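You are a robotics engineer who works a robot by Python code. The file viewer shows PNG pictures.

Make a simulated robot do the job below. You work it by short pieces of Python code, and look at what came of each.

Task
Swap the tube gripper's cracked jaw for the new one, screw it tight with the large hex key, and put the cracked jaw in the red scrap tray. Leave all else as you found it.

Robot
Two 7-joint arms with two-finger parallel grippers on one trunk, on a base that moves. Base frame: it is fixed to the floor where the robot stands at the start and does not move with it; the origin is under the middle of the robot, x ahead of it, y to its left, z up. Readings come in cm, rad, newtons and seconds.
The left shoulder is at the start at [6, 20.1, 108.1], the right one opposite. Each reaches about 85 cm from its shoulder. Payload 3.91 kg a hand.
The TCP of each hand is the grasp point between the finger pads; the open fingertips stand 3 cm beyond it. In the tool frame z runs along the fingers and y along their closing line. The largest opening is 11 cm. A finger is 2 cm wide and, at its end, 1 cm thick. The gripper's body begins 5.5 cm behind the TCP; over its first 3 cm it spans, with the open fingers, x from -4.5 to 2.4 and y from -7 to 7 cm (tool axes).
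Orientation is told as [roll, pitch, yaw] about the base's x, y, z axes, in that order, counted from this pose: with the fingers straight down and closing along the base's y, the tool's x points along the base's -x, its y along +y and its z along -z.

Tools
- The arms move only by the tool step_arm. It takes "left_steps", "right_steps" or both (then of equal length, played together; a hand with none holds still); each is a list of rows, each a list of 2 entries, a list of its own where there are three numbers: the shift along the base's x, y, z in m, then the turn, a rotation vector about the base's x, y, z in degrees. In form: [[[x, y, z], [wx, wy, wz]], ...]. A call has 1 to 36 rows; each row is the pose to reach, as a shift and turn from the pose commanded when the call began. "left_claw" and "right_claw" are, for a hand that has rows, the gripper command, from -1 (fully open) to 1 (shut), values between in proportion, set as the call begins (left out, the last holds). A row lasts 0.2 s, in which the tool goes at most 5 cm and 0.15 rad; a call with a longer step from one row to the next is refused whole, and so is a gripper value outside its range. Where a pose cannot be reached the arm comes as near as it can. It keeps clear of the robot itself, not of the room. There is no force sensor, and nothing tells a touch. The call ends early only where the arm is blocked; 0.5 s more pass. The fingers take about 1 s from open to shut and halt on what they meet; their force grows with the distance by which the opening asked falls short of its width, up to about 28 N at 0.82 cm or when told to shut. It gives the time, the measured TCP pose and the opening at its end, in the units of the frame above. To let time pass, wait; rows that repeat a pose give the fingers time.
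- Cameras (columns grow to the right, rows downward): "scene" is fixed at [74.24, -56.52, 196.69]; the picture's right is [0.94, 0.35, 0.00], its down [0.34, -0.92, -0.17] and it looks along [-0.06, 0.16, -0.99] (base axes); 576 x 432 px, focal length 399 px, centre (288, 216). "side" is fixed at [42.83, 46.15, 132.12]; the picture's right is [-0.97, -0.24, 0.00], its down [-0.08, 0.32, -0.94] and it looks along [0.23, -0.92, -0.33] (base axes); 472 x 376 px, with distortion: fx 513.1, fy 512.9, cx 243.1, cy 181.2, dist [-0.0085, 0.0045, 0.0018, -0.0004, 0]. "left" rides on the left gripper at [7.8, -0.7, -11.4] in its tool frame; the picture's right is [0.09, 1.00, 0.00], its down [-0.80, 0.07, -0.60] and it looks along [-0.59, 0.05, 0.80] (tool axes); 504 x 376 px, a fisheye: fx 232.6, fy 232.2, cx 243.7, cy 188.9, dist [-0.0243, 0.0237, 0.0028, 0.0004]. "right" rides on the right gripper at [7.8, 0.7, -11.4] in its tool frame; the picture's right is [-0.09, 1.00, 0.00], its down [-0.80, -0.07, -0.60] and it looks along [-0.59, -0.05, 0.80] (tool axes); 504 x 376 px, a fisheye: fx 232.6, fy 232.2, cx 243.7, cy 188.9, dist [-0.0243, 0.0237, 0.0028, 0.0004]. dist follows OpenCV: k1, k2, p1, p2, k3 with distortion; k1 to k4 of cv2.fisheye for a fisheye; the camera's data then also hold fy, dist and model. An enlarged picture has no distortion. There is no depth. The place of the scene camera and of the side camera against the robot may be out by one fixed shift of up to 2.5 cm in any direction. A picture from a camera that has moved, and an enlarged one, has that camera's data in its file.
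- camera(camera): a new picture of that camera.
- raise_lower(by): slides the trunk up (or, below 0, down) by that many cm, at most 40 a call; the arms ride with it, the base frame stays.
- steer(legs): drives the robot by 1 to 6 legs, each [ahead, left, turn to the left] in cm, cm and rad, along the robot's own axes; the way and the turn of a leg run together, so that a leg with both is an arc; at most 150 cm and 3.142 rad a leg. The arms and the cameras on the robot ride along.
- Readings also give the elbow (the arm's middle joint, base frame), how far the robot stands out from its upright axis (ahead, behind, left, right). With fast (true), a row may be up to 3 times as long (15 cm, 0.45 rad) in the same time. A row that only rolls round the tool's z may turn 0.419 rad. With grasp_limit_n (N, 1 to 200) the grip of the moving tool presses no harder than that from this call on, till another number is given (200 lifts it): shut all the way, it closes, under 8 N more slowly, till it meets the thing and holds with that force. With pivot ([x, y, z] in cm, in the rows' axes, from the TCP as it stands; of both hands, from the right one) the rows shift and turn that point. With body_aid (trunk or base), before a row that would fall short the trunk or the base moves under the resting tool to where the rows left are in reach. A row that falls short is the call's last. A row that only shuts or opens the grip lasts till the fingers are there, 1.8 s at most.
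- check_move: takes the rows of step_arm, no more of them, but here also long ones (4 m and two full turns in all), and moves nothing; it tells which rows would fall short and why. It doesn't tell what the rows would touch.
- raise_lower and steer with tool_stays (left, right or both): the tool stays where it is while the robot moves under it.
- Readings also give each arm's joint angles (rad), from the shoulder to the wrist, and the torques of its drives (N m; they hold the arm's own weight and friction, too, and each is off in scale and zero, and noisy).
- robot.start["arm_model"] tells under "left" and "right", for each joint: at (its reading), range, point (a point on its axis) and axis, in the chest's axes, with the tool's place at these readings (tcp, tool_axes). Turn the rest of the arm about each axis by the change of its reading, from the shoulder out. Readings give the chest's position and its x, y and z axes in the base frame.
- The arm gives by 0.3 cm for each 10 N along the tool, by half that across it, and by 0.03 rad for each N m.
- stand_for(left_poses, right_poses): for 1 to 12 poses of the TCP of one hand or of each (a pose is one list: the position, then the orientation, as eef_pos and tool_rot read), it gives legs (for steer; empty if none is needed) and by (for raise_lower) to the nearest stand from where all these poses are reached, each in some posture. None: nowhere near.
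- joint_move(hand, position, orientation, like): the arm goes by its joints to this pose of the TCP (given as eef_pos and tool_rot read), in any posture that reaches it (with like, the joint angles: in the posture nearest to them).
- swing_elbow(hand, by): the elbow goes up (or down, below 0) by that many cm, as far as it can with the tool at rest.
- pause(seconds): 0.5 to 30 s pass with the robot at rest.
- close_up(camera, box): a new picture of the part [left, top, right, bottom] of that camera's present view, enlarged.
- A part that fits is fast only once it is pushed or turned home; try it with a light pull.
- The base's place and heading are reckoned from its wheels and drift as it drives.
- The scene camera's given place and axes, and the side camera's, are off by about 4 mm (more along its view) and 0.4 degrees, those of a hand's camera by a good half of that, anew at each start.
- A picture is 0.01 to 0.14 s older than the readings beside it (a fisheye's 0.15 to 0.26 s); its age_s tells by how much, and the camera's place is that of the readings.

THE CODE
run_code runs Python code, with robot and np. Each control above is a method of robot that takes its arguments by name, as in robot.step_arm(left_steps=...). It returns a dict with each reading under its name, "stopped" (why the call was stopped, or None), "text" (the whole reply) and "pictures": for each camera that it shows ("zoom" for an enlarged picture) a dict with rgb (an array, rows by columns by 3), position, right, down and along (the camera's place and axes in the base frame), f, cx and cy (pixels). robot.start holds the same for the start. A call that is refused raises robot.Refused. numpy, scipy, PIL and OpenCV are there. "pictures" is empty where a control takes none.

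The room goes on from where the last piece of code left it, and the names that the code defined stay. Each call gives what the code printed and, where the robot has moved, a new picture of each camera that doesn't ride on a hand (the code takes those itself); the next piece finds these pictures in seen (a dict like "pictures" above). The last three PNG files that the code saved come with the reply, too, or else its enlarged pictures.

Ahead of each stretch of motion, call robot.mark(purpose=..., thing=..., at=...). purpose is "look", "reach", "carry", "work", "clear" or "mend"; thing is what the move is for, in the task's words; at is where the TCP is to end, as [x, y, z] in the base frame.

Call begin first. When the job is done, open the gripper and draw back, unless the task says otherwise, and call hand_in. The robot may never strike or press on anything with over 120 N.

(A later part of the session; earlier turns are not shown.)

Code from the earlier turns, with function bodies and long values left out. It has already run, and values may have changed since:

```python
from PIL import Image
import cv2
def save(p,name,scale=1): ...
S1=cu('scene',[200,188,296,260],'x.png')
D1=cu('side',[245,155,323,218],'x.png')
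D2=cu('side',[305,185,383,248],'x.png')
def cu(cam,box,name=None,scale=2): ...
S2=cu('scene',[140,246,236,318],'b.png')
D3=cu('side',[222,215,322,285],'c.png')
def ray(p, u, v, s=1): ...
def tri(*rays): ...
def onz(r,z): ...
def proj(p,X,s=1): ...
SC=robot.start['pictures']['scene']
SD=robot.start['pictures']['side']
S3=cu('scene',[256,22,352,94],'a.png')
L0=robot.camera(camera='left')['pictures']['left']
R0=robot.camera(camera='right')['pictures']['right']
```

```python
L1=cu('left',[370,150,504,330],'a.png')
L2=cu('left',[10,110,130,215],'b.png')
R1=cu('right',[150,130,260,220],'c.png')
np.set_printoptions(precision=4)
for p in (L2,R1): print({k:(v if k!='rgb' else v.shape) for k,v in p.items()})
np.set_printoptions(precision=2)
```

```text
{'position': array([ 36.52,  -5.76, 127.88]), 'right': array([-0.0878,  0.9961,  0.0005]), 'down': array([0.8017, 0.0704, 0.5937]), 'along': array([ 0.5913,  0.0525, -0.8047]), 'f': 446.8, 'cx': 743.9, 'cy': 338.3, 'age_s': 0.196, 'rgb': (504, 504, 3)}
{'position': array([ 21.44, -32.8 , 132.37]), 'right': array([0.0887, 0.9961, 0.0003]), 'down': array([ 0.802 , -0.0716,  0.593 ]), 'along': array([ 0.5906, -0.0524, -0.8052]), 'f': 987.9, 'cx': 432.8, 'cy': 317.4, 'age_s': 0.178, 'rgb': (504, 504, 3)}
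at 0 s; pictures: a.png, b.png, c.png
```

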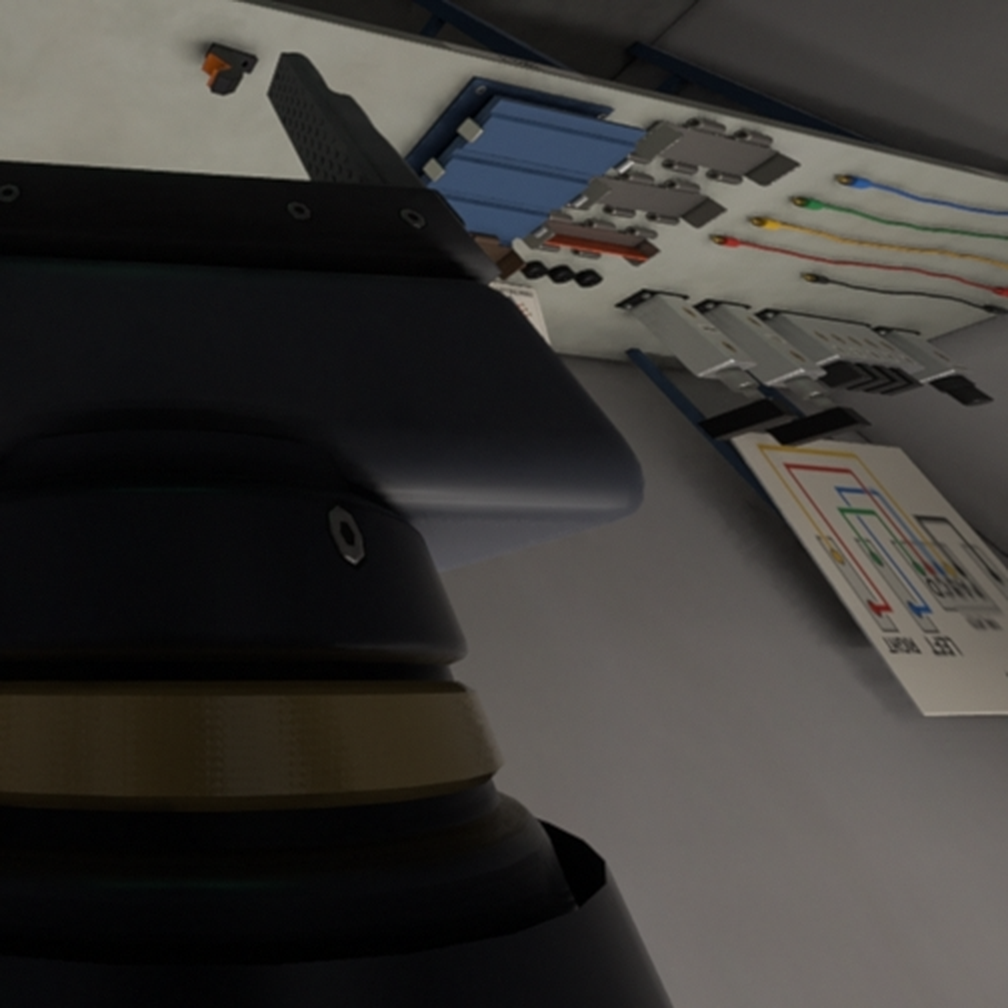

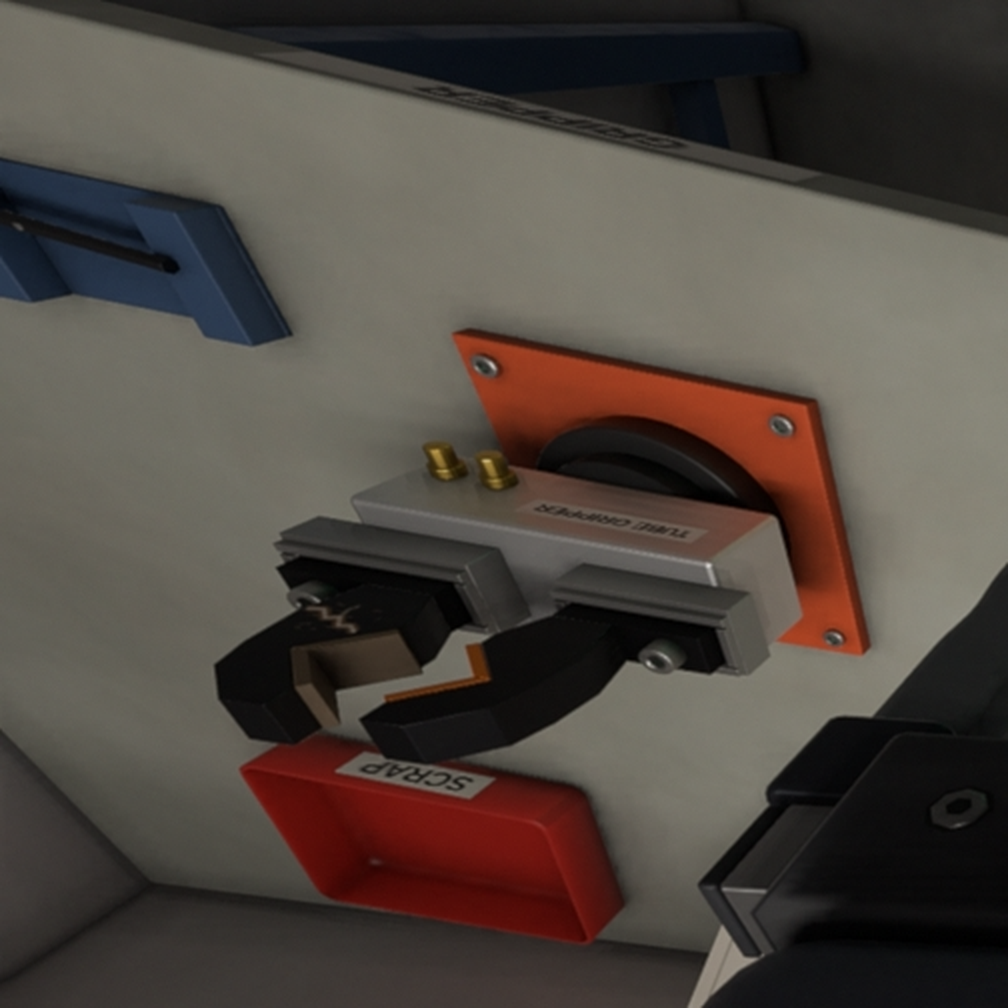

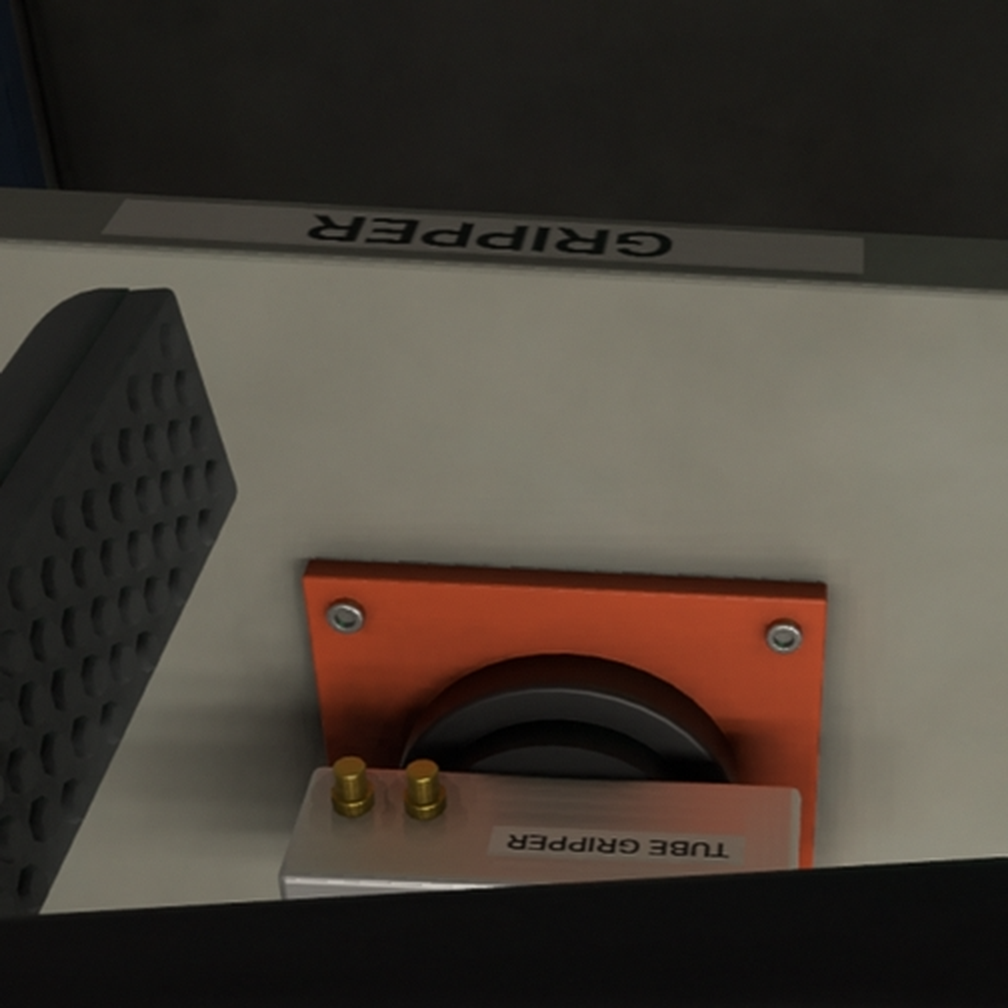

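```python
print(tri(ray(L2,484,367,2),ray(R1,344,618,2)),'vs',[51.96,-50.62,86.35])
print(tri(ray(L2,781,427,2),ray(R1,784,637,2)),'vs',[53.73,-38.1,86.4])
print(tri(ray(L2,454,336,2),ray(R1,304,573,2)))
print(tri(ray(L2,812,406,2),ray(R1,826,599,2)),'vs',[52.74,-36.8,86.0])
from scipy.spatial.transform import Rotation as Rot
AM=robot.start['arm_model']
R_DEF=np.array([[-1,0,0],[0,1,0],[0,0,-1.]])
def rpy2R(r): return Rot.from_euler('xyz',r).as_matrix()@R_DEF
def R2rpy(R): return Rot.from_matrix(R@R_DEF.T).as_euler('xyz')
def rv(v): return Rot.from_rotvec(v).as_matrix()
def Rz(d): return rv([0,0,np.radians(d)])
def fk(h,q):
    m=AM[h]; R=np.eye(3); t=np.zeros(3); pts=[];axs=[]
    for i in range(7):
        a=np.array(m['axis'][i]); a=a/np.linalg.norm(a); p=np.array(m['point'][i])
        pts.append(R@p+t); axs.append(R@a)
        Ri=rv(a*(q[i]-m['at'][i])); ti=p-Ri@p
        t=R@ti+t; R=R@Ri
    return R@np.array(m['tcp'])+t, R@np.array(m['tool_axes']).T, np.array(pts), np.array(axs)
def ik(h,q0,p,R,it=60):
    q=np.array(q0,float); lim=np.array(AM[h]['range'])
    for k in range(it):
        P,Rr,pts,axs=fk(h,q)
        e=np.r_[(p-P)/30,Rot.from_matrix(R@Rr.T).as_rotvec()]
        if np.linalg.norm(e)<1e-4: break
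        J=np.vstack([np.cross(axs,P-pts).T/30,axs.T])
        dq=J.T@np.linalg.solve(J@J.T+1e-3*np.eye(6),e)
        dq*=min(1,0.3/np.abs(dq).max())
        q=np.clip(q+dq,lim[:,0]+.02,lim[:,1]-.02)
    return q,np.linalg.norm(e)
from scipy.spatial.transform import Slerp
def track(h,q,p,R,n=20):
    P0,R0_,_,_=fk(h,q); s=Slerp([0,1],Rot.from_matrix([R0_,R])); worst=0
    for t in np.linspace(0,1,n+1)[1:]:
        q,e=ik(h,q,P0+(p-P0)*t,s(t).as_matrix()); worst=max(worst,e)
    return q,worst
def frame(x=None,z=None):
    z=np.array(z,float); z/=np.linalg.norm(z); x=np.array(x,float); x=x-z*(x@z); x/=np.linalg.norm(x)
    return np.c_[x,np.cross(z,x),z]
Z=np.array([0,0,1.]); c30=np.cos(np.pi/6)
def dirv(d): return np.array([np.cos(np.radians(d)),np.sin(np.radians(d)),0])
for base in ([14,-30,108],[18,-28,112]):
  base=np.array(base,float)
  for sgn in (1,-1):
    q=np.array(AM['left']['at']); print('base',base,'cam side',sgn)
    a=dirv(85); b=dirv(-5)
    Rp=frame(x=sgn*a,z=.5*b-c30*Z); pp=np.array([56,-56,87.])-2*Rp[:,2]
    q,e=track('left',q,pp-base,Rp); print(' pick',q,round(e,3),fk('left',q)[2][3]+base)
    if sgn==-1:
        q,e=track('left',q,np.array([50,-45,105])-base,frame(x=[-1,0,-1],z=[1,-.3,-1]))
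    for ph in (-150,-120,-90,-60):
        a=dirv(ph); Rl=frame(x=sgn*a,z=np.cross(Z,a)*c30-.5*Z); pl=np.array([65,-43,100])+6.2*a-2*Rl[:,2]
        q,e=track('left',q,pl-base,Rl); print(' lever',ph,q,round(e,3),fk('left',q)[2][3]+base)
    q,e=track('left',q,np.array([55,14,93])-base,frame(x=[-1,0,0],z=-Z)); print(' newjaw',q,round(e,3))
    q,e=track('left',q,np.array([65,-40,103])-base,frame(x=[0,1,0],z=-Z)); print(' jaw',q,round(e,3))
  q=np.array(AM['right']['at'])
  q,e=track('right',q,np.array([65,-43,107])-base,frame(x=[-1,0,0],z=-Z)); print(' R axial',q,round(e,3),fk('right',q)[2][3]+base)
  q,e=track('right',q,np.array([91,-56,92])-base,frame(x=[-1,0,0],z=[.5,0,-1])); print(' R tray',q,round(e,3),fk('right',q)[2][3]+base)
```

```text
(array([ 53.51, -50.81,  86.08]), [0.052500335375802114, 0.0525003353757981]) vs [51.96, -50.62, 86.35]
(array([ 55.26, -38.19,  86.14]), [0.03678772871295493, 0.03678772871294353]) vs [53.73, -38.1, 86.4]
(array([ 52.26, -51.79,  85.62]), [0.13617077167081032, 0.13617077167081074])
(array([ 54.41, -36.87,  85.48]), [0.028185877044100267, 0.028185877044103774]) vs [52.74, -36.8, 86.0]
base [ 14. -30. 108.] cam side 1
 pick [-1.04  1.29 -0.01  1.3  -0.93  0.76  0.05] 0.0 [ 36.22 -32.76 126.6 ]
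 lever -150 [-0.26  0.79  0.4   1.97 -0.08 -0.29  0.96] 0.0 [ 43.09  -7.36 132.45]
 lever -120 [-0.88  0.87 -0.05  1.88  0.8  -0.57  0.86] 0.0 [ 36.21 -20.93 135.4 ]
 lever -90 [-1.05  1.08 -0.11  1.52  1.58 -0.88  0.54] 0.0 [ 34.6  -28.53 131.94]
 lever -60 [-1.02  1.35 -0.09  0.96  1.94 -1.36  0.39] 0.0 [ 37.18 -33.61 124.55]
 newjaw [ 1.26  0.69  1.07  1.71  2.1  -1.18 -2.98] 0.004
 jaw [-0.15  1.45  1.5   1.04  1.57 -1.9  -2.98] 0.575
base [ 14. -30. 108.] cam side -1
 pick [-1.39  1.4  -0.61  1.3   0.02  0.58  2.62] 0.0 [ 25.69 -38.49 124.82]
 lever -150 [-1.5   1.88 -1.67  1.97 -0.6  -1.56  0.07] 0.0 [ 22.15 -43.44 109.52]
 lever -120 [-1.75  1.91 -1.62  1.88 -0.85 -0.89  0.66] 0.0 [ 14.29 -43.08 108.1 ]
 lever -90 [-1.72  1.97 -1.68  1.52 -1.77 -0.71  1.87] 0.0 [ 15.31 -43.19 106.2 ]
 lever -60 [-1.41  2.02 -1.96  0.96 -2.2  -1.24  2.67] 0.0 [ 24.73 -43.03 104.63]
 newjaw [-0.32  1.26 -1.72  1.71 -1.95 -1.32  1.72] 0.0
 jaw [-1.14  1.45 -1.49  1.04 -2.06 -1.61  1.67] 0.0
 R axial [-0.43  0.59 -0.22  1.4  -0.23  1.26  0.32] 0.0 [ 36.85 -52.34 137.18]
 R tray [ 0.04  1.23 -0.15  0.58 -0.19  0.85 -0.04] 0.0 [ 51.69 -54.97 118.31]
base [ 18. -28. 112.] cam side 1
 pick [-1.13  1.38 -0.02  1.29 -0.94  0.73  0.17] 0.0 [ 38.07 -33.74 128.29]
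 lever -150 [-0.5   0.86  0.18  2.05 -0.18 -0.5   1.19] 0.0 [ 46.33 -11.85 136.93]
 lever -120 [-1.03  0.98 -0.11  1.92  0.77 -0.66  1.05] 0.0 [ 38.38 -23.87 137.93]
 lever -90 [-1.16  1.17 -0.14  1.54  1.61 -0.9   0.67] 0.0 [ 36.33 -30.06 134.13]
 lever -60 [-1.09  1.42 -0.1   0.98  1.98 -1.37  0.49] 0.0 [ 39.21 -33.92 126.91]
 newjaw [-0.05  0.58 -0.82  1.89  0.22  0.62 -0.8 ] 0.0
 jaw [-0.87  1.03 -0.32  1.21  0.    1.16 -0.91] 0.0
base [ 18. -28. 112.] cam side -1
 pick [-1.48  1.5  -0.61  1.29  0.07  0.56  2.7 ] 0.0 [ 26.82 -38.43 125.87]
 lever -150 [-1.66  2.04 -1.6   2.05 -0.45 -1.51  0.15] 0.0 [ 21.24 -41.21 107.99]
 lever -120 [-1.9   1.98 -1.5   1.92 -0.8  -0.8   0.73] 0.0 [ 13.9  -39.93 109.33]
 lever -90 [-1.84  2.01 -1.56  1.54 -1.88 -0.66  2.05] 0.0 [ 15.69 -40.38 108.72]
 lever -60 [-1.53  2.03 -1.77  0.98 -2.34 -1.22  2.8 ] 0.0 [ 25.1  -41.32 108.28]
 newjaw [-0.36  1.21 -1.59  1.89 -1.94 -1.12  1.62] 0.0
 jaw [-1.25  1.42 -1.33  1.21 -2.15 -1.44  1.71] 0.0
 R axial [-0.42  0.51 -0.24  1.65 -0.25  1.08  0.33] 0.0 [ 38.89 -51.89 142.08]
 R tray [ 0.08  1.13 -0.15  0.9  -0.22  0.62 -0.04] 0.0 [ 54.28 -55.19 124.94]
at 0 s; pictures: none, as the robot has not moved
```

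```python
def fray(p,u,v,s=1):
    u=u/s; v=v/s
    K=np.array([[p['f'],0,p['cx']],[0,p['fy'],p['cy']],[0,0,1]])
    x=cv2.fisheye.undistortPoints(np.array([[[u,v]]],float),K,np.array(p['dist'],float)).ravel()
    d=p['along']+p['right']*x[0]+p['down']*x[1]
    return np.array(p['position'],float),d/np.linalg.norm(d)
BY=-8.0; RB=Rz(BY); e1=RB[:,0]; e2=RB[:,1]
def B(x,y,z): return RB@np.array([x,y,z],float)
def toB(p): return RB.T@np.array(p,float)
SH=np.array([1.55,-0.15,-0.27])
print('legs',toB(onz(fray(R0,603,205,2),0)),toB(onz(fray(R0,314,195,2),0)))
print('base front',toB(onz(fray(R0,640,88,2),25)), onz(fray(R0,640,88,2),25))
zk=87.03
kp={n:onz(ray(S2,*uv,2),zk) for n,uv in dict(lt=(654,246),lt1=(643,237),lt2=(665,254),l1=(442,507),l2=(466,523),st1=(529,653),st2=(513,677),s1=(446,596),s2=(432,619)).items()}
for n,v in kp.items(): print(n,toB(v+SH))
print('holder',[toB(onz(ray(S2,*uv,2),86.72)+SH) for uv in [(597,157),(803,271),(765,342),(555,228),(408,483),(616,599),(551,715),(340,599)]])
print('new jaw foot top',[toB(onz(ray(S3,*uv,2),86.2)+SH) for uv in [(627,339),(691,379),(569,546),(504,507)]])
print('new jaw foot bottom',[toB(onz(ray(S3,*uv,2),85)+SH) for uv in [(690,403),(568,571),(503,531)]])
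print('screws',toB(onz(ray(S1,425,681,2),97.04)+SH),toB(onz(ray(S1,724,151,2),97.04)+SH))
# hex orientation of the far screw
im=Image.fromarray(S1['rgb']).crop((190,318,236,364)).resize((920,920),Image.BICUBIC); im.save('a.png')
```

```text
legs [58.31  6.22  0.  ] [ 58.   -79.63   0.  ]
base front [22.47  4.55 25.  ] [22.89  1.38 25.  ]
lt [ 58.03 -53.11  86.76]
lt1 [ 57.71 -53.05  86.76]
lt2 [ 58.34 -53.14  86.76]
l1 [ 56.8  -60.4   86.76]
l2 [ 57.46 -60.44  86.76]
st1 [ 60.18 -62.23  86.76]
st2 [ 60.14 -62.85  86.76]
s1 [ 57.9  -62.04  86.76]
s2 [ 57.88 -62.62  86.76]
holder [array([ 55.78, -52.  ,  86.45]), array([ 61.24, -52.  ,  86.45]), array([ 61.28, -53.8 ,  86.45]), array([ 55.77, -53.85,  86.45]), array([ 55.78, -60.35,  86.45]), array([ 61.23, -60.33,  86.45]), array([ 61.25, -63.21,  86.45]), array([ 55.76, -63.27,  86.45])]
new jaw foot top [array([55.01, 19.18, 85.93]), array([56.95, 18.97, 85.93]), array([56.38, 13.48, 85.93]), array([54.45, 13.64, 85.93])]
new jaw foot bottom [array([56.95, 19.07, 84.73]), array([56.39, 13.5 , 84.73]), array([54.43, 13.69, 84.73])]
screws [ 66.56 -42.91  96.77] [ 66.57 -30.08  96.77]
at 0 s; pictures: a.png
```

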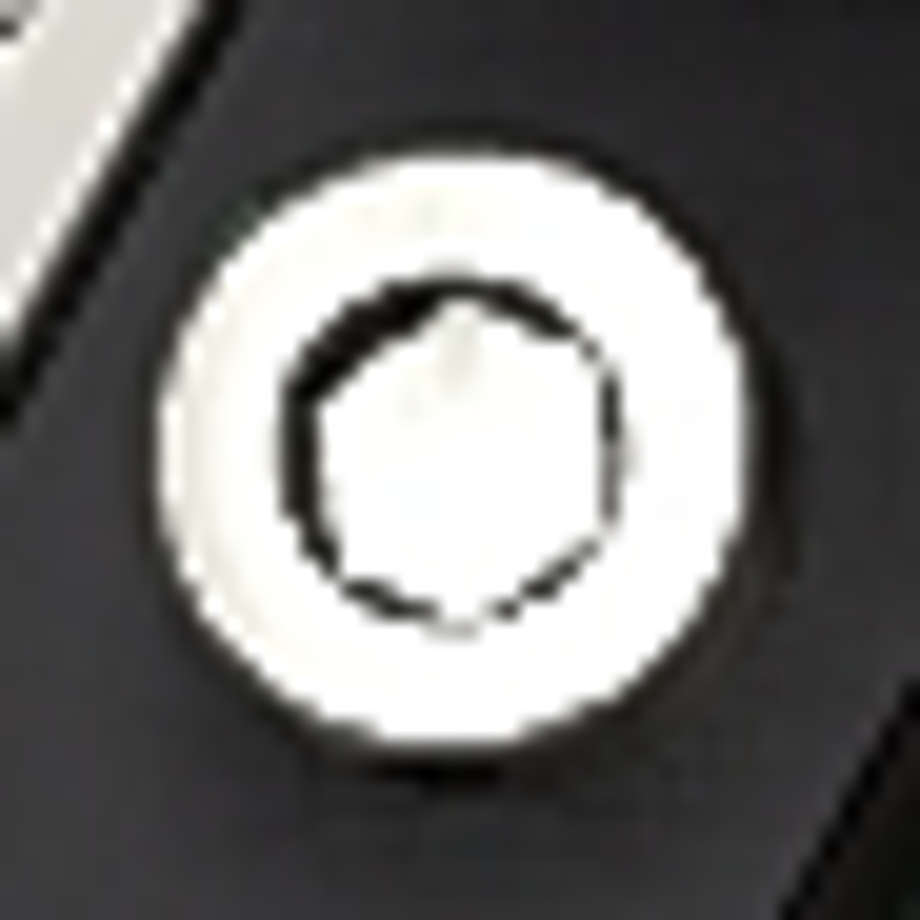

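```python
ST={}; cmd={}
def upd(r,reset=False):
    for k,v in r.items():
        if k not in('pictures','text'): ST[k]=v
    for h in('left','right'):
        if reset or h not in cmd: cmd[h]=meas(h)
def meas(h): return np.array(ST[h+'_eef_pos'],float),rpy2R(ST[h+'_tool_rot'])
robot.mark(purpose='reach',thing='large hex key',at=list(B(56.6,-55.7,88.7)))
r=robot.steer(legs=[[16.0,-29.4,-0.139]])
upd(r,True); print(r['text'])
print(toB(meas('left')[0]),toB(meas('right')[0]))
```

```text
clock: 2.2
left_eef_pos: [57.23, -40.62, 116.68]
left_tool_rot: [-0.001, 0.001, -0.136]
left_width: 11.0
left_joint angles: [-0.773, 0.654, -0.093, 1.18, -0.211, 1.538, 0.724]
left_joint torques: [-4.76, -12.15, 0.83, -7.09, 0.13, 0.22, 0.11]
left_elbow: [36.83, -16.97, 138.45]
right_eef_pos: [38.45, -66.93, 120.95]
right_tool_rot: [0.001, 0.002, -0.136]
right_width: 10.98
right_joint angles: [-0.368, -0.255, -0.307, 1.712, -0.428, 1.688, 0.024]
right_joint torques: [-0.2, 0.9, 2.32, -6.2, -0.03, -0.02, -0.09]
right_elbow: [7.49, -63.5, 137.94]
trunk travel left (down, up): [-52.5, 6.5]
robot x, y, heading: [14.6, -29.96, -0.14]
stands out: [49.5, 28.7, 29.9, 40.5]
chest position: [14.29, -29.79, 108.15]
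chest axes: [[0.9907, -0.1361, -0.0008], [0.1361, 0.9907, 0.0002], [0.0008, -0.0003, 1.0]]
[ 62.33 -32.26 116.68] [ 47.39 -60.93 120.95]
at 2 s; pictures: scene, side
```

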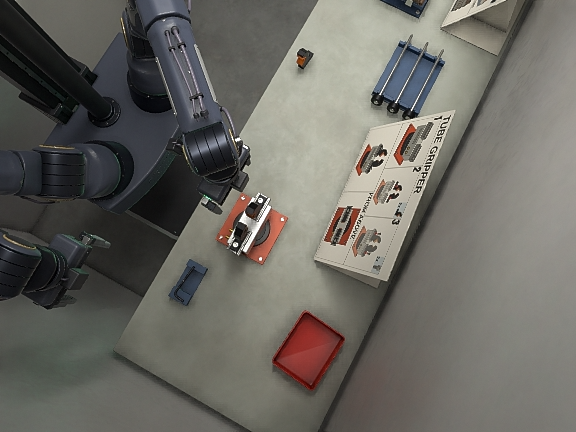

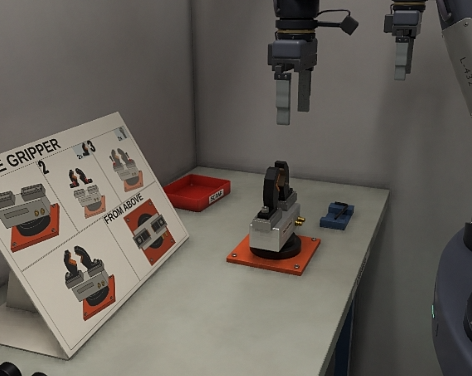

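```python
PIC={}
def shot(cam,X,name,size=None,file=None,scale=2):
    """enlarged picture centred on the base-frame point X"""
    if cam in('left','right'):
        p=robot.camera(camera=cam)['pictures'][cam]
        v=np.array(X)-p['position']; vc=np.array([v@p['right'],v@p['down'],v@p['along']])
        th=np.arctan2(np.hypot(vc[0],vc[1]),vc[2]); k=p['dist']
        thd=th*(1+k[0]*th**2+k[1]*th**4+k[2]*th**6+k[3]*th**8); n=np.hypot(vc[0],vc[1])
        u,w=p['cx']+p['f']*thd*vc[0]/n,p['cy']+p['fy']*thd*vc[1]/n
        s=size or 80; sx=sy=s/2; W,H=504,376
    else:
        p=SC if cam=='scene' else SD
        u,w=proj(p,np.array(X)-SH); W,H=(576,432) if cam=='scene' else (472,376)
        s=size or W/6; sx=s/2; sy=s/2*H/W
    u=np.clip(u,sx,W-sx); w=np.clip(w,sy,H-sy)
    z=robot.close_up(camera=cam,box=[float(u-sx),float(w-sy),float(u+sx),float(w+sy)])['pictures']['zoom']
    z['cam']=cam; z['poseL']=meas('left'); z['poseR']=meas('right'); PIC[name]=z
    if file: save(z,file,scale)
    return z
SCREW=B(66.56,-42.91,96.77)
z=shot('left',B(66.5,-37,97),'l1',130,'a.png')
z=shot('left',B(58,-58,86.8),'l1k',70,'b.png')
z=shot('right',B(58,-58,86.8),'r1k',80,'c.png')
for n in('l1','l1k','r1k'): print(PIC[n]['f'],PIC[n]['cx'],PIC[n]['cy'])
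```

```text
734.8 397.2 507.5
770.8 881.7 844.7
1304.6 136.1 616.3
at 2 s; pictures: a.png, b.png, c.png
```

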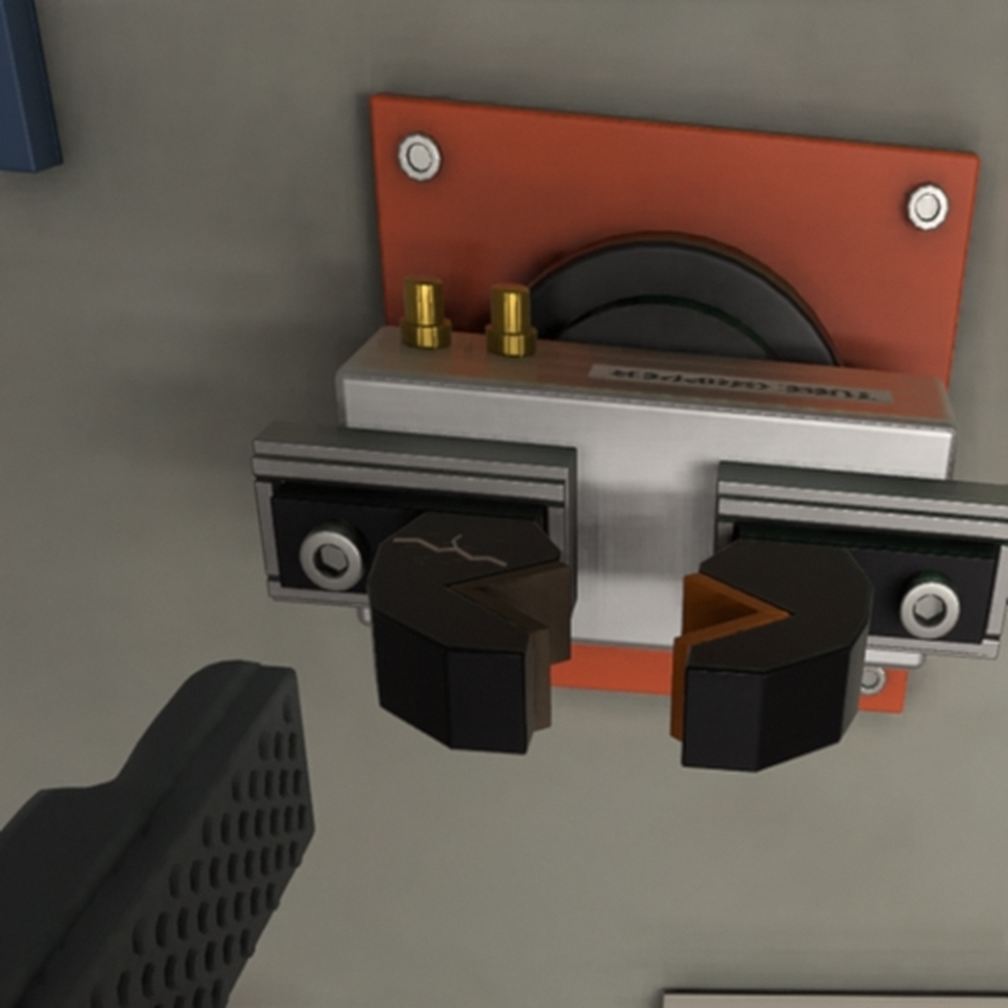

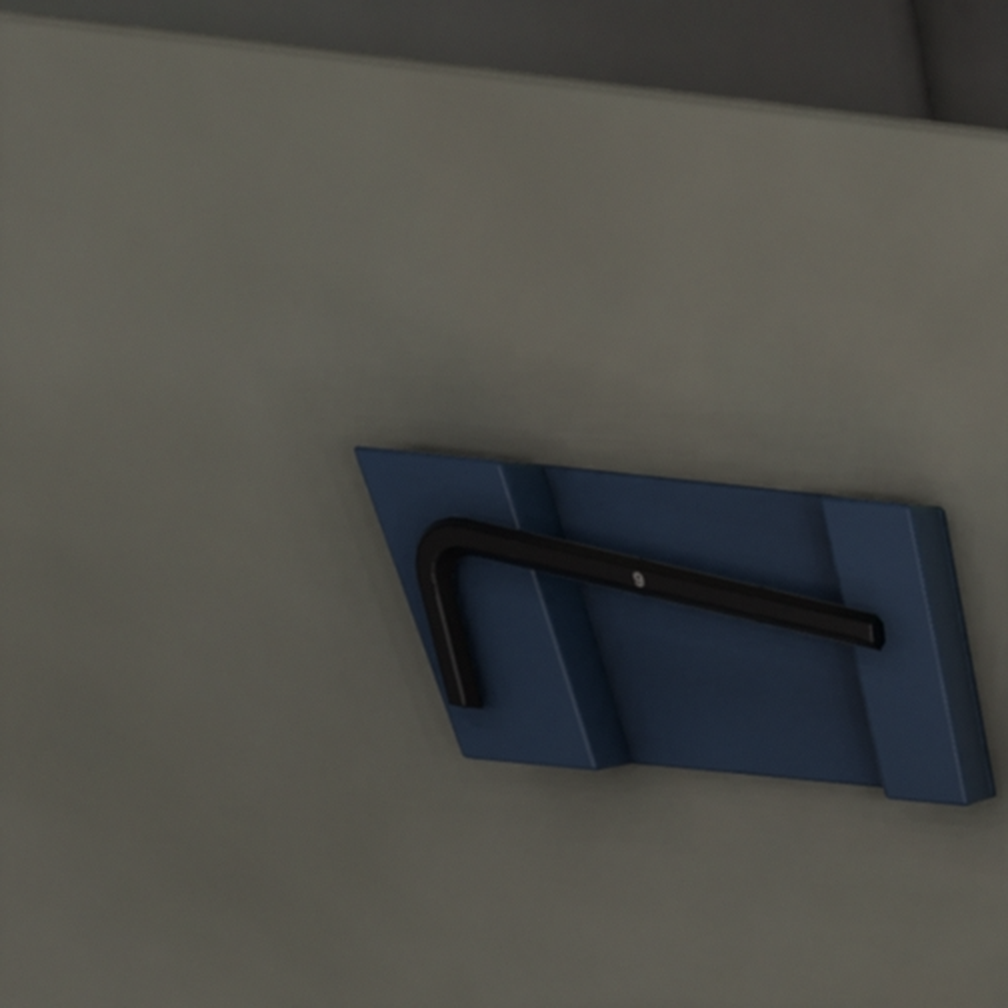

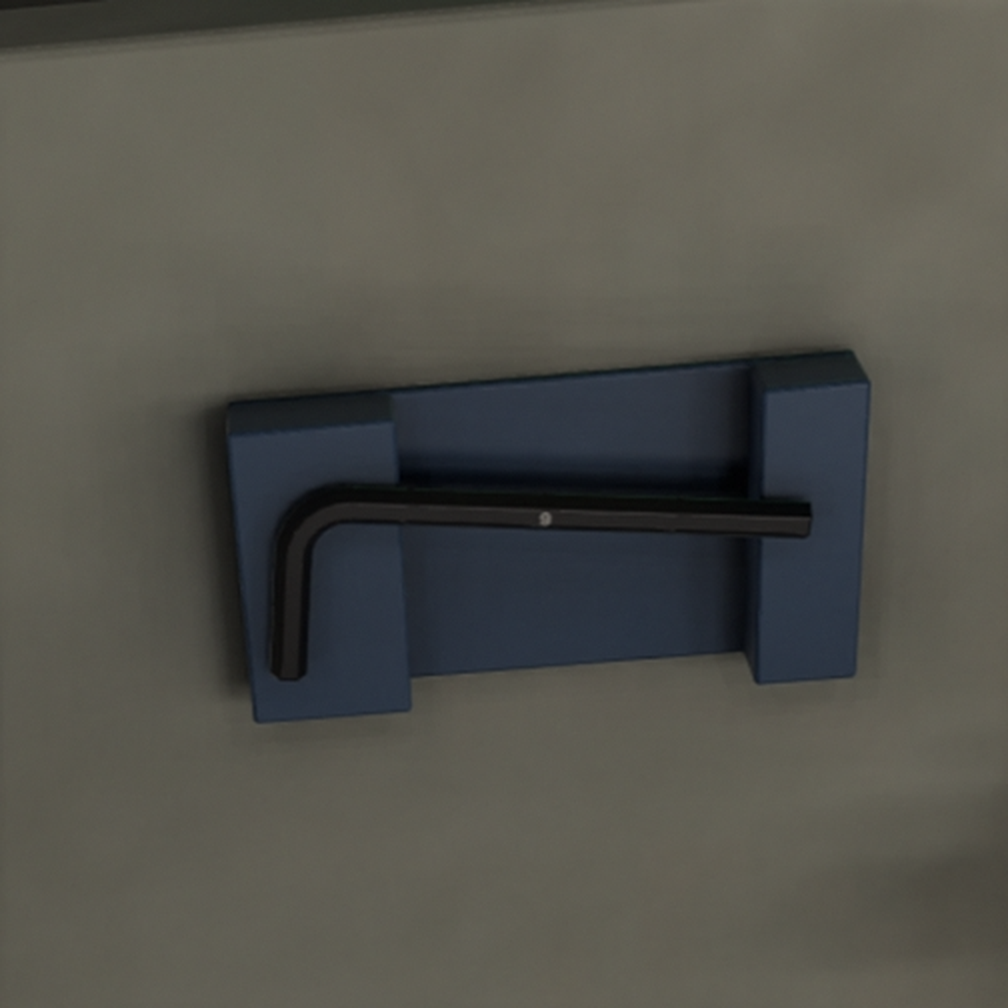

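```python
from scipy.optimize import least_squares
for n,p,c in [('S1',S1,'scene'),('S2',S2,'scene'),('S3',S3,'scene'),('D1',D1,'side'),('D2',D2,'side'),('D3',D3,'side')]:
    p['cam']=c; PIC[n]=p
OBS=[]
def ob(pic,s=2,sig=1.5,**pts):
    for k,uv in pts.items(): OBS.append((pic,k,np.array(uv,float)/s,sig/s))
ob('S1',gs=(724,151),cs=(425,681),pA=(250,593),pB=(518,123),pC=(989,374),pD=(727,851),cji=(466,407),cjI=(551,453),cjo=(433,463),cjO=(519,509),gjo=(571,220),gjO=(657,265),gji=(539,279),gjI=(626,324),plB=(502,62),plC=(1056,357),plA=(185,612))
ob('D1',gs=(247,626),cji=(474,101),cjI=(358,89),cjo=(497,78),cjO=(388,66),gjo=(387,177),gjO=(270,163),gji=(416,152),gjI=(299,138))
ob('D3',pB=(704,524),pC=(114,415),pA=(868,267),plB=(746,580),plC=(41,448),plA=(931,272))
ob('S2',mark=(523,417),h1=(597,157),h2=(803,271),h3=(765,342),h4=(555,228),h5=(408,483),h6=(616,599),h7=(551,715),h8=(340,599))
ob('D2',mark=(451,300),h1=(478,456),h2=(185,414),h3=(207,378),h4=(498,418),h6=(286,260),h7=(320,209))
ob('l1',gs=(930,608),cs=(331,560),pA=(419,158),pB=(928,207),pC=(872,680),cji=(526,652),cjI=(526,753),cjo=(445,648),cjO=(450,749),gjo=(763,672),gjO=(757,772),gji=(686,668),gjI=(681,766),plB=(979,157),plA=(371,97))
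ob('l1k',mark=(638,579),h1=(908,508),h2=(967,804),h3=(887,796),h4=(822,501),h5=(499,464),h6=(596,769),h7=(464,755),h8=(355,448))
ob('r1k',mark=(545,519),h1=(869,382),h2=(856,675),h3=(756,683),h4=(765,391),h5=(394,421),h6=(411,709),h7=(256,721),h8=(228,434))
CAMS=['left','right','scene','side']
CAL={c:np.zeros(6) for c in CAMS}; PT={}
def camRT(p,cal=None):
    cal=(CAL if cal is None else cal)[p['cam']]
    Rc=np.c_[p['right'],p['down'],p['along']]
    U,_,Vt=np.linalg.svd(Rc); Rc=U@Vt
    t=np.array(p['position'])+(Rc@cal[:3] if p['cam'] in('left','right') else cal[:3])
    return Rc@rv(cal[3:]),t
def pj(p,X,cal=None,s=1):
    Rc,t=camRT(p,cal); v=(np.array(X)-t)@Rc
    return (np.stack([p['cx']+p['f']*v[...,0]/v[...,2],p['cy']+p['f']*v[...,1]/v[...,2]],-1))*s
def cray(n,u,v,s=2):
    p=PIC[n]; Rc,t=camRT(p); d=Rc@np.array([(u/s-p['cx'])/p['f'],(v/s-p['cy'])/p['f'],1]); return t,d/np.linalg.norm(d)
KNOWN={}
def world(k,X,p):
    if k.startswith('L_'): return p['poseL'][0]+p['poseL'][1]@X
    if k.startswith('R_'): return p['poseR'][0]+p['poseR'][1]@X
    return X
def bundle(show=3):
    names=sorted({o[1] for o in OBS})
    names=[k for k in names if sum(o[1]==k for o in OBS)>1 or k in KNOWN]
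    for k in names:
        if k not in PT:
            PT[k]=np.array(KNOWN[k][0],float) if k in KNOWN else tri(*[cray(o[0],*o[2],1) for o in OBS if o[1]==k])[0]
    obs=[o for o in OBS if o[1] in names]; idx={k:i for i,k in enumerate(names)}
    def res(x):
        cal={c:x[6*i:6*i+6] for i,c in enumerate(CAMS)}; P=x[24:].reshape(-1,3); out=[]
        rt={n:camRT(PIC[n],cal) for n in {o[0] for o in obs}}
        for n,k,uv,sg in obs:
            p=PIC[n]; Rc,t=rt[n]; v=(world(k,P[idx[k]],p)-t)@Rc
            sg2=np.hypot(sg,0.02*p['f']/v[2])
            out.append((np.array([p['cx']+p['f']*v[0]/v[2],p['cy']+p['f']*v[1]/v[2]])-uv)/sg2)
        for c in('left','right'): out+= [cal[c][:3]/0.15,cal[c][3:]/0.003]
        out+=[cal['scene'][:3]/2,cal['scene'][3:]/0.007,cal['side'][3:]/0.007,(cal['scene'][:3]-cal['side'][:3])/0.5]
        for k in names:
            if k in KNOWN: out.append((P[idx[k]]-KNOWN[k][0])/np.array(KNOWN[k][1]))
        return np.concatenate(out)
    x0=np.concatenate([CAL[c] for c in CAMS]+[PT[k] for k in names])
    s=least_squares(res,x0,loss='soft_l1',f_scale=2,x_scale='jac')
    for i,c in enumerate(CAMS): CAL[c]=s.x[6*i:6*i+6]; print(c,CAL[c][:3],np.degrees(CAL[c][3:]))
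    for k in names: PT[k]=s.x[24:].reshape(-1,3)[idx[k]]
    rr=np.linalg.norm(res(s.x)[:2*len(obs)].reshape(-1,2),axis=1); print('rms',np.sqrt((rr**2).mean()))
    for i in np.argsort(-rr)[:show]: print('  worst',obs[i][:2],round(rr[i],1))
bundle()
for k in PT: print(k,toB(PT[k]))
z=shot('side',meas('left')[0]+[0,0,1],'d_lf',None,'a.png')
z=shot('left',meas('left')[0]+meas('left')[1]@[0,-5.5,2],'l1f',80,'b.png')
z=shot('left',meas('left')[0]+meas('left')[1]@[0,5.5,2],'l1g',80,'c.png')
```

```text
left [-0.1  -0.   -0.02] [ 0.06 -0.04  0.21]
right [ 0.09 -0.02  0.01] [ 0.04  0.16 -0.08]
scene [1.27 1.6  0.39] [-0.37  0.01 -0.2 ]
side [1.37 1.64 0.07] [ 0.16 -0.22  0.05]
rms 0.5856833495161955
  worst ('l1', 'cji') 1.5
  worst ('S1', 'cji') 1.5
  worst ('D1', 'cjO') 1.2
cjI [ 67.33 -36.8  103.44]
cjO [ 67.31 -38.13 103.48]
cji [ 65.37 -36.79 103.45]
cjo [ 65.39 -38.13 103.48]
cs [ 66.36 -41.79  97.13]
gjI [ 67.34 -33.91 103.45]
gjO [ 67.33 -32.53 103.44]
gji [ 65.4  -33.92 103.45]
gjo [ 65.39 -32.56 103.43]
gs [ 66.33 -28.95  97.15]
h1 [ 55.61 -51.02  86.81]
h2 [ 61.11 -50.98  86.81]
h3 [ 61.14 -52.82  86.79]
h4 [ 55.63 -52.83  86.83]
h5 [ 55.62 -59.36  86.82]
h6 [ 61.13 -59.33  86.81]
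h7 [ 61.13 -62.25  86.82]
h8 [ 55.61 -62.3   86.76]
mark [ 57.34 -56.77  87.48]
pA [ 60.06 -41.72  86.41]
pB [ 60.03 -29.07  86.4 ]
pC [ 72.65 -29.01  86.42]
plA [ 58.89 -42.85  86.02]
plB [ 58.86 -27.93  85.99]
plC [ 73.8  -27.87  85.99]
at 2 s; pictures: a.png, b.png, c.png
```

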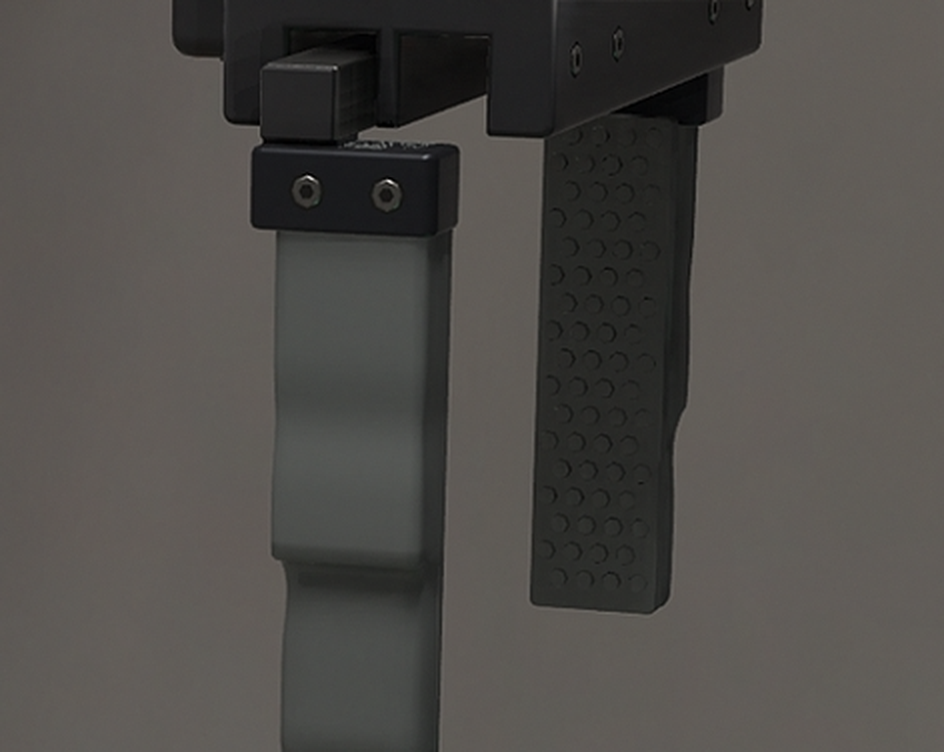

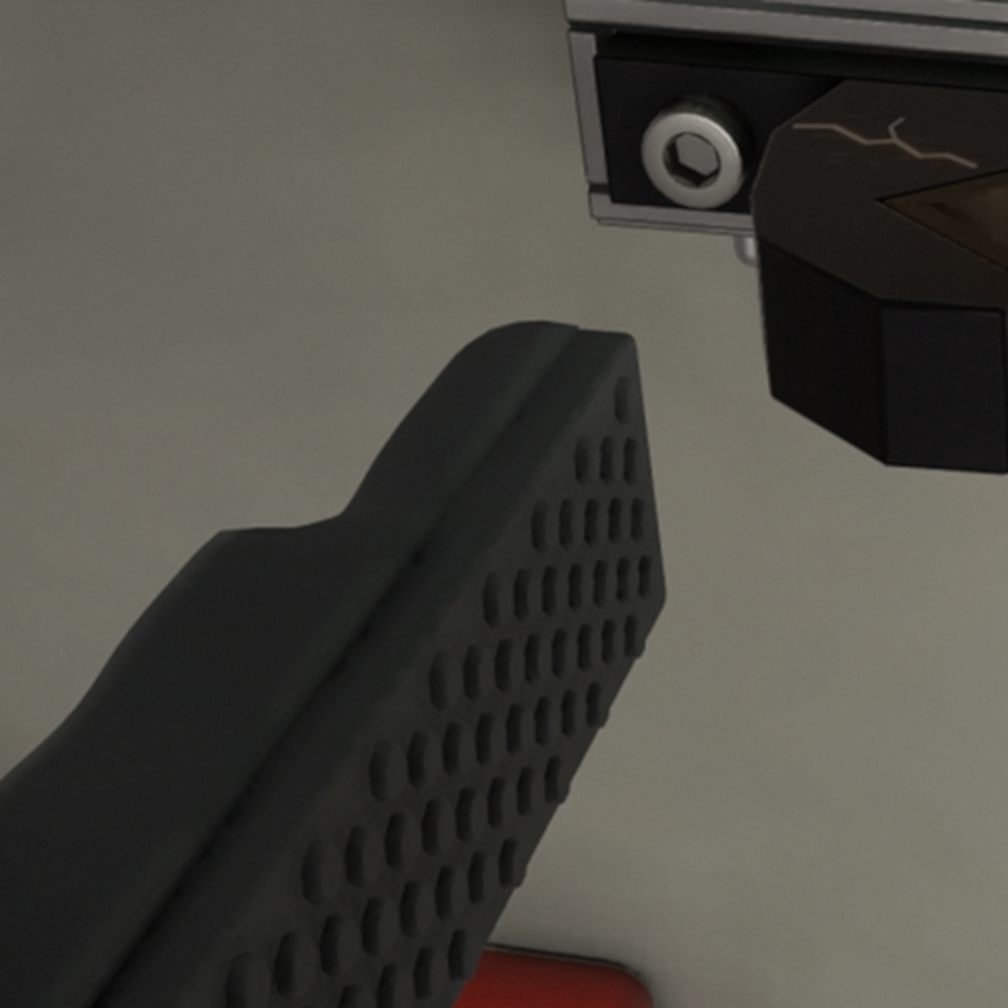

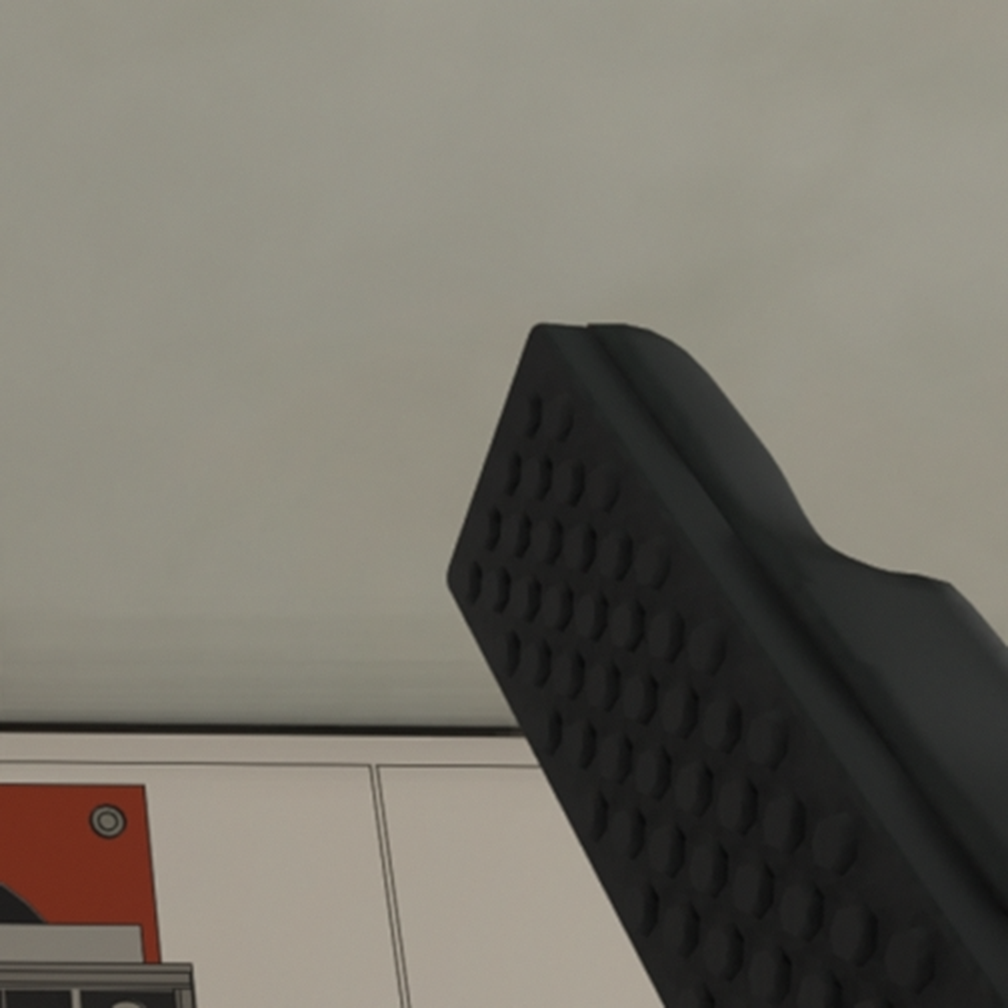

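```python
for k,v in dict(L_a=(1,-5.5,3),L_b=(-1,-5.5,3),L_c=(1,5.5,3),L_d=(-1,5.5,3)).items(): KNOWN[k]=(np.array(v,float),(0.06,0.06,0.08))
ob('l1f',sig=3,L_a=(633,333),L_b=(666,598),cs=(692,158)); ob('l1g',sig=3,L_c=(534,323),L_d=(446,578),pC=(-1,-1)); OBS.pop()
ob('d_lf',sig=2,L_a=(657,614),L_b=(530,606))
bundle()
for k in ['L_a','L_b','L_c','L_d']: print(k,PT[k])
for k in ['cs','gs','mark','h1','h4','h5']: print(k,toB(PT[k]))
zk=PT['mark'][2]-0.3
print('r1k',[toB(onz(cray('r1k',*uv),zk+0.3)) for uv in [(811,521),(380,512),(289,680),(296,570)]])
print('S2',[toB(onz(cray('S2',*uv),zk+0.3)) for uv in [(650,244),(452,512),(517,665),(436,604)]])
print('S2 mid',[toB(onz(cray('S2',*uv),zk)) for uv in [(654,246),(454,515),(521,665),(439,607)]])
def wclaw(w): return float(1-2*w/11)
def mkrows(h,wps,n=None,vmax=3.6,wmax=0.125,ease=True,smooth=True):
    """wps: list of (p,R); a smooth path from the commanded pose through them"""
    P=[cmd[h][0]]+[np.array(w[0],float) for w in wps]; Rs=[cmd[h][1]]+[w[1] for w in wps]
    seg=[max(np.linalg.norm(P[i+1]-P[i])/vmax,Rot.from_matrix(Rs[i+1]@Rs[i].T).magnitude()/wmax,1e-6) for i in range(len(wps))]
    s=np.r_[0,np.cumsum(seg)]; T=s[-1]
    if n is None: n=int(np.ceil(T+(2 if ease else 0)))
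    n=max(n,1); w=np.ones(n)
    if ease and n>=4: w[0]=w[-1]=0.33; w[1]=w[-2]=0.7
    elif ease and n==3: w[0]=w[-1]=0.7
    t=np.cumsum(w)/w.sum()*T
    sl=Slerp(s,Rot.from_matrix(Rs)); out=[]
    def at(x):
        x=min(max(x,0),T); return np.array([np.interp(x,s,[p[j] for p in P]) for j in range(3)]),sl(x)
    for i,x in enumerate(t):
        d=min(x,T-x,1.0) if smooth and len(wps)>1 else 0
        if d>1e-6:
            qs=[at(x-d),at(x),at(x+d)]
            out.append((np.mean([q[0] for q in qs],0),Rot.concatenate([q[1] for q in qs]).mean().as_matrix()))
        else:
            q=at(x); out.append((q[0],q[1].as_matrix()))
    return out
def torows(h,poses):
    rows=[]; prev=np.zeros(3)
    for p,R in poses:
        w=Rot.from_matrix(R@cmd[h][1].T).as_rotvec(); m=np.linalg.norm(w)
        if m>1e-6:
            w2=w/m*(m-2*np.pi)
            if np.linalg.norm(w2-prev)<np.linalg.norm(w-prev): w=w2
        prev=w
        rows.append([[float(x) for x in (p-cmd[h][0])/100],[float(x) for x in np.degrees(w)]])
    return rows
def plan(L=None,R=None,n=None,**kw):
    d={h:w for h,w in(('left',L),('right',R)) if w}
    N=n or max(len(mkrows(h,w,**kw)) for h,w in d.items())
    return {h:mkrows(h,w,n=N,**kw) for h,w in d.items()}
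def check(pl):
    r=robot.check_move(**{h+'_steps':torows(h,p) for h,p in pl.items()}); print(r['text'] if 'text' in r else r); return r
def status(hs=('left','right')):
    for h in hs:
        p,R=meas(h)
        print(h,'B',toB(p),'err',toB(p-cmd[h][0]),'rot err deg',toB(np.degrees(Rot.from_matrix(R@cmd[h][1].T).as_rotvec())),'w',ST[h+'_width'])
        print('   q',np.array(ST[h+'_joint angles']),'tq',np.array(ST[h+'_joint torques']),'elbow',toB(ST[h+'_elbow']))
    print('   t',ST['clock'],'chest',np.array(ST['chest position']),'stopped',ST['stopped'])
def run(pl,lw=None,rw=None,quiet=False,**kw):
    a={h+'_steps':torows(h,p) for h,p in pl.items()}
    if lw is not None: a['left_claw']=wclaw(lw)
    if rw is not None: a['right_claw']=wclaw(rw)
    r=robot.step_arm(**a,**kw); upd(r)
    for h,p in pl.items(): cmd[h]=p[-1]
    if r['stopped']: print('STOPPED',r['text'])
    if not quiet: status(list(pl))
    return r
```

```text
left [-0.36 -0.02  0.07] [ 0.08 -0.11  0.2 ]
right [0.01 0.02 0.07] [-0.01  0.06 -0.11]
scene [1.24 1.39 0.01] [-0.37 -0.03 -0.15]
side [ 1.43  1.07 -0.11] [ 0.23 -0.2  -0.02]
rms 0.6128629047946869
  worst ('l1', 'cji') 1.6
  worst ('S1', 'cji') 1.5
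  worst ('d_lf', 'L_a') 1.4
L_a [ 1.   -5.53  3.01]
L_b [-0.97 -5.54  3.05]
L_c [0.97 5.55 2.93]
L_d [-0.98  5.57  2.97]
cs [ 66.37 -42.05  97.19]
gs [ 66.34 -29.26  97.2 ]
mark [ 57.38 -56.96  87.63]
h1 [ 55.66 -51.23  86.96]
h4 [ 55.67 -53.03  86.98]
h5 [ 55.66 -59.53  86.97]
r1k [array([ 57.81, -52.26,  87.63]), array([ 57.02, -59.86,  87.63]), array([ 60.07, -61.72,  87.63]), array([ 57.96, -61.43,  87.63])]
S2 [array([ 57.9 , -52.28,  87.63]), array([ 57.05, -59.52,  87.63]), array([ 60.05, -61.71,  87.63]), array([ 57.78, -61.43,  87.63])]
S2 mid [array([ 57.93, -52.3 ,  87.33]), array([ 57.05, -59.6 ,  87.33]), array([ 60.07, -61.71,  87.33]), array([ 57.8 , -61.5 ,  87.33])]
at 2 s; pictures: none, as the robot has not moved
```

```python
def BF(x,z): return RB@frame(x=x,z=z)
ka=RB@dirv(83.4); kb=RB@dirv(-6.6)
KC=B(56.83,-61.36,87.33)
R_pick=frame(x=ka,z=.5*kb-c30*Z)
G=KC+6.45*ka
p_pick=G-2.15*R_pick[:,2]
pre=p_pick-3.5*R_pick[:,2]
Rmid=Slerp([0,1],Rot.from_matrix([cmd['left'][1],R_pick]))(0.55).as_matrix()
Lp=mkrows('left',[(B(55.5,-44,109),Rmid),(pre,R_pick)])
RV=(B(75,-62,107),BF([-1,0,0],-Z))
Rp=mkrows('right',[(B(62,-64,116),RV[1]),RV],n=11)
Rp=Rp+[Rp[-1]]*(len(Lp)-len(Rp))
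pl={'left':Lp,'right':Rp}; print(len(Lp))
r=check(pl)
```

```text
16
every row is in reach
at 2 s; pictures: scene, side
```

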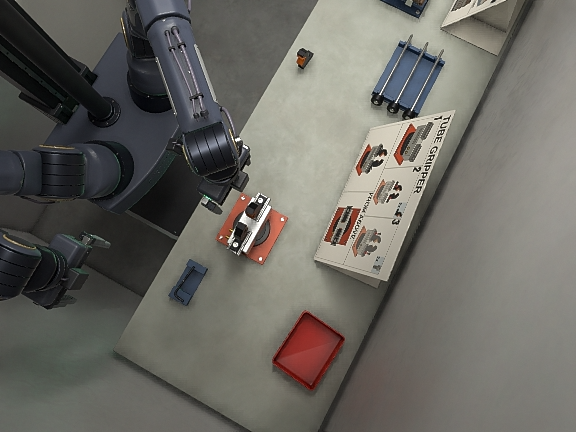

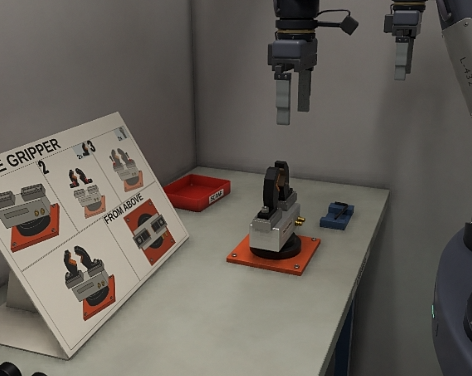

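```python
robot.mark(purpose='reach',thing='large hex key',at=list(p_pick))
r=run(pl,lw=1.8,rw=3.0)
z=shot('left',G,'l2k',130,'a.png')
z=shot('right',PT['cs']+B(0,3,0),'r2',110,'b.png')
z=shot('side',G+[0,0,2],'d2k',None,'c.png')
```

```text
left B [ 54.83 -54.67  92.09] err [ 0.07 -0.04 -0.13] rot err deg [-0.   -0.02 -0.08] w 1.86
   q [-1.12  1.2   0.04  1.38 -0.92  0.82  0.08] tq [ -2.82 -17.6    0.11  -6.16  -0.37   0.23  -0.03] elbow [ 37.84 -29.58 129.41]
right B [ 75.19 -62.12 106.88] err [ 0.19 -0.12 -0.12] rot err deg [-0.06 -0.11  0.21] w 3.0
   q [-0.08  0.66 -0.41  1.07 -0.1   1.37 -0.23] tq [ -5.35 -13.44   0.67  -6.49   0.     0.09  -0.08] elbow [ 44.85 -54.85 133.88]
   t 6.5 chest [ 14.36 -30.06 108.15] stopped None
at 7 s; pictures: scene, side, a.png, b.png, c.png
```

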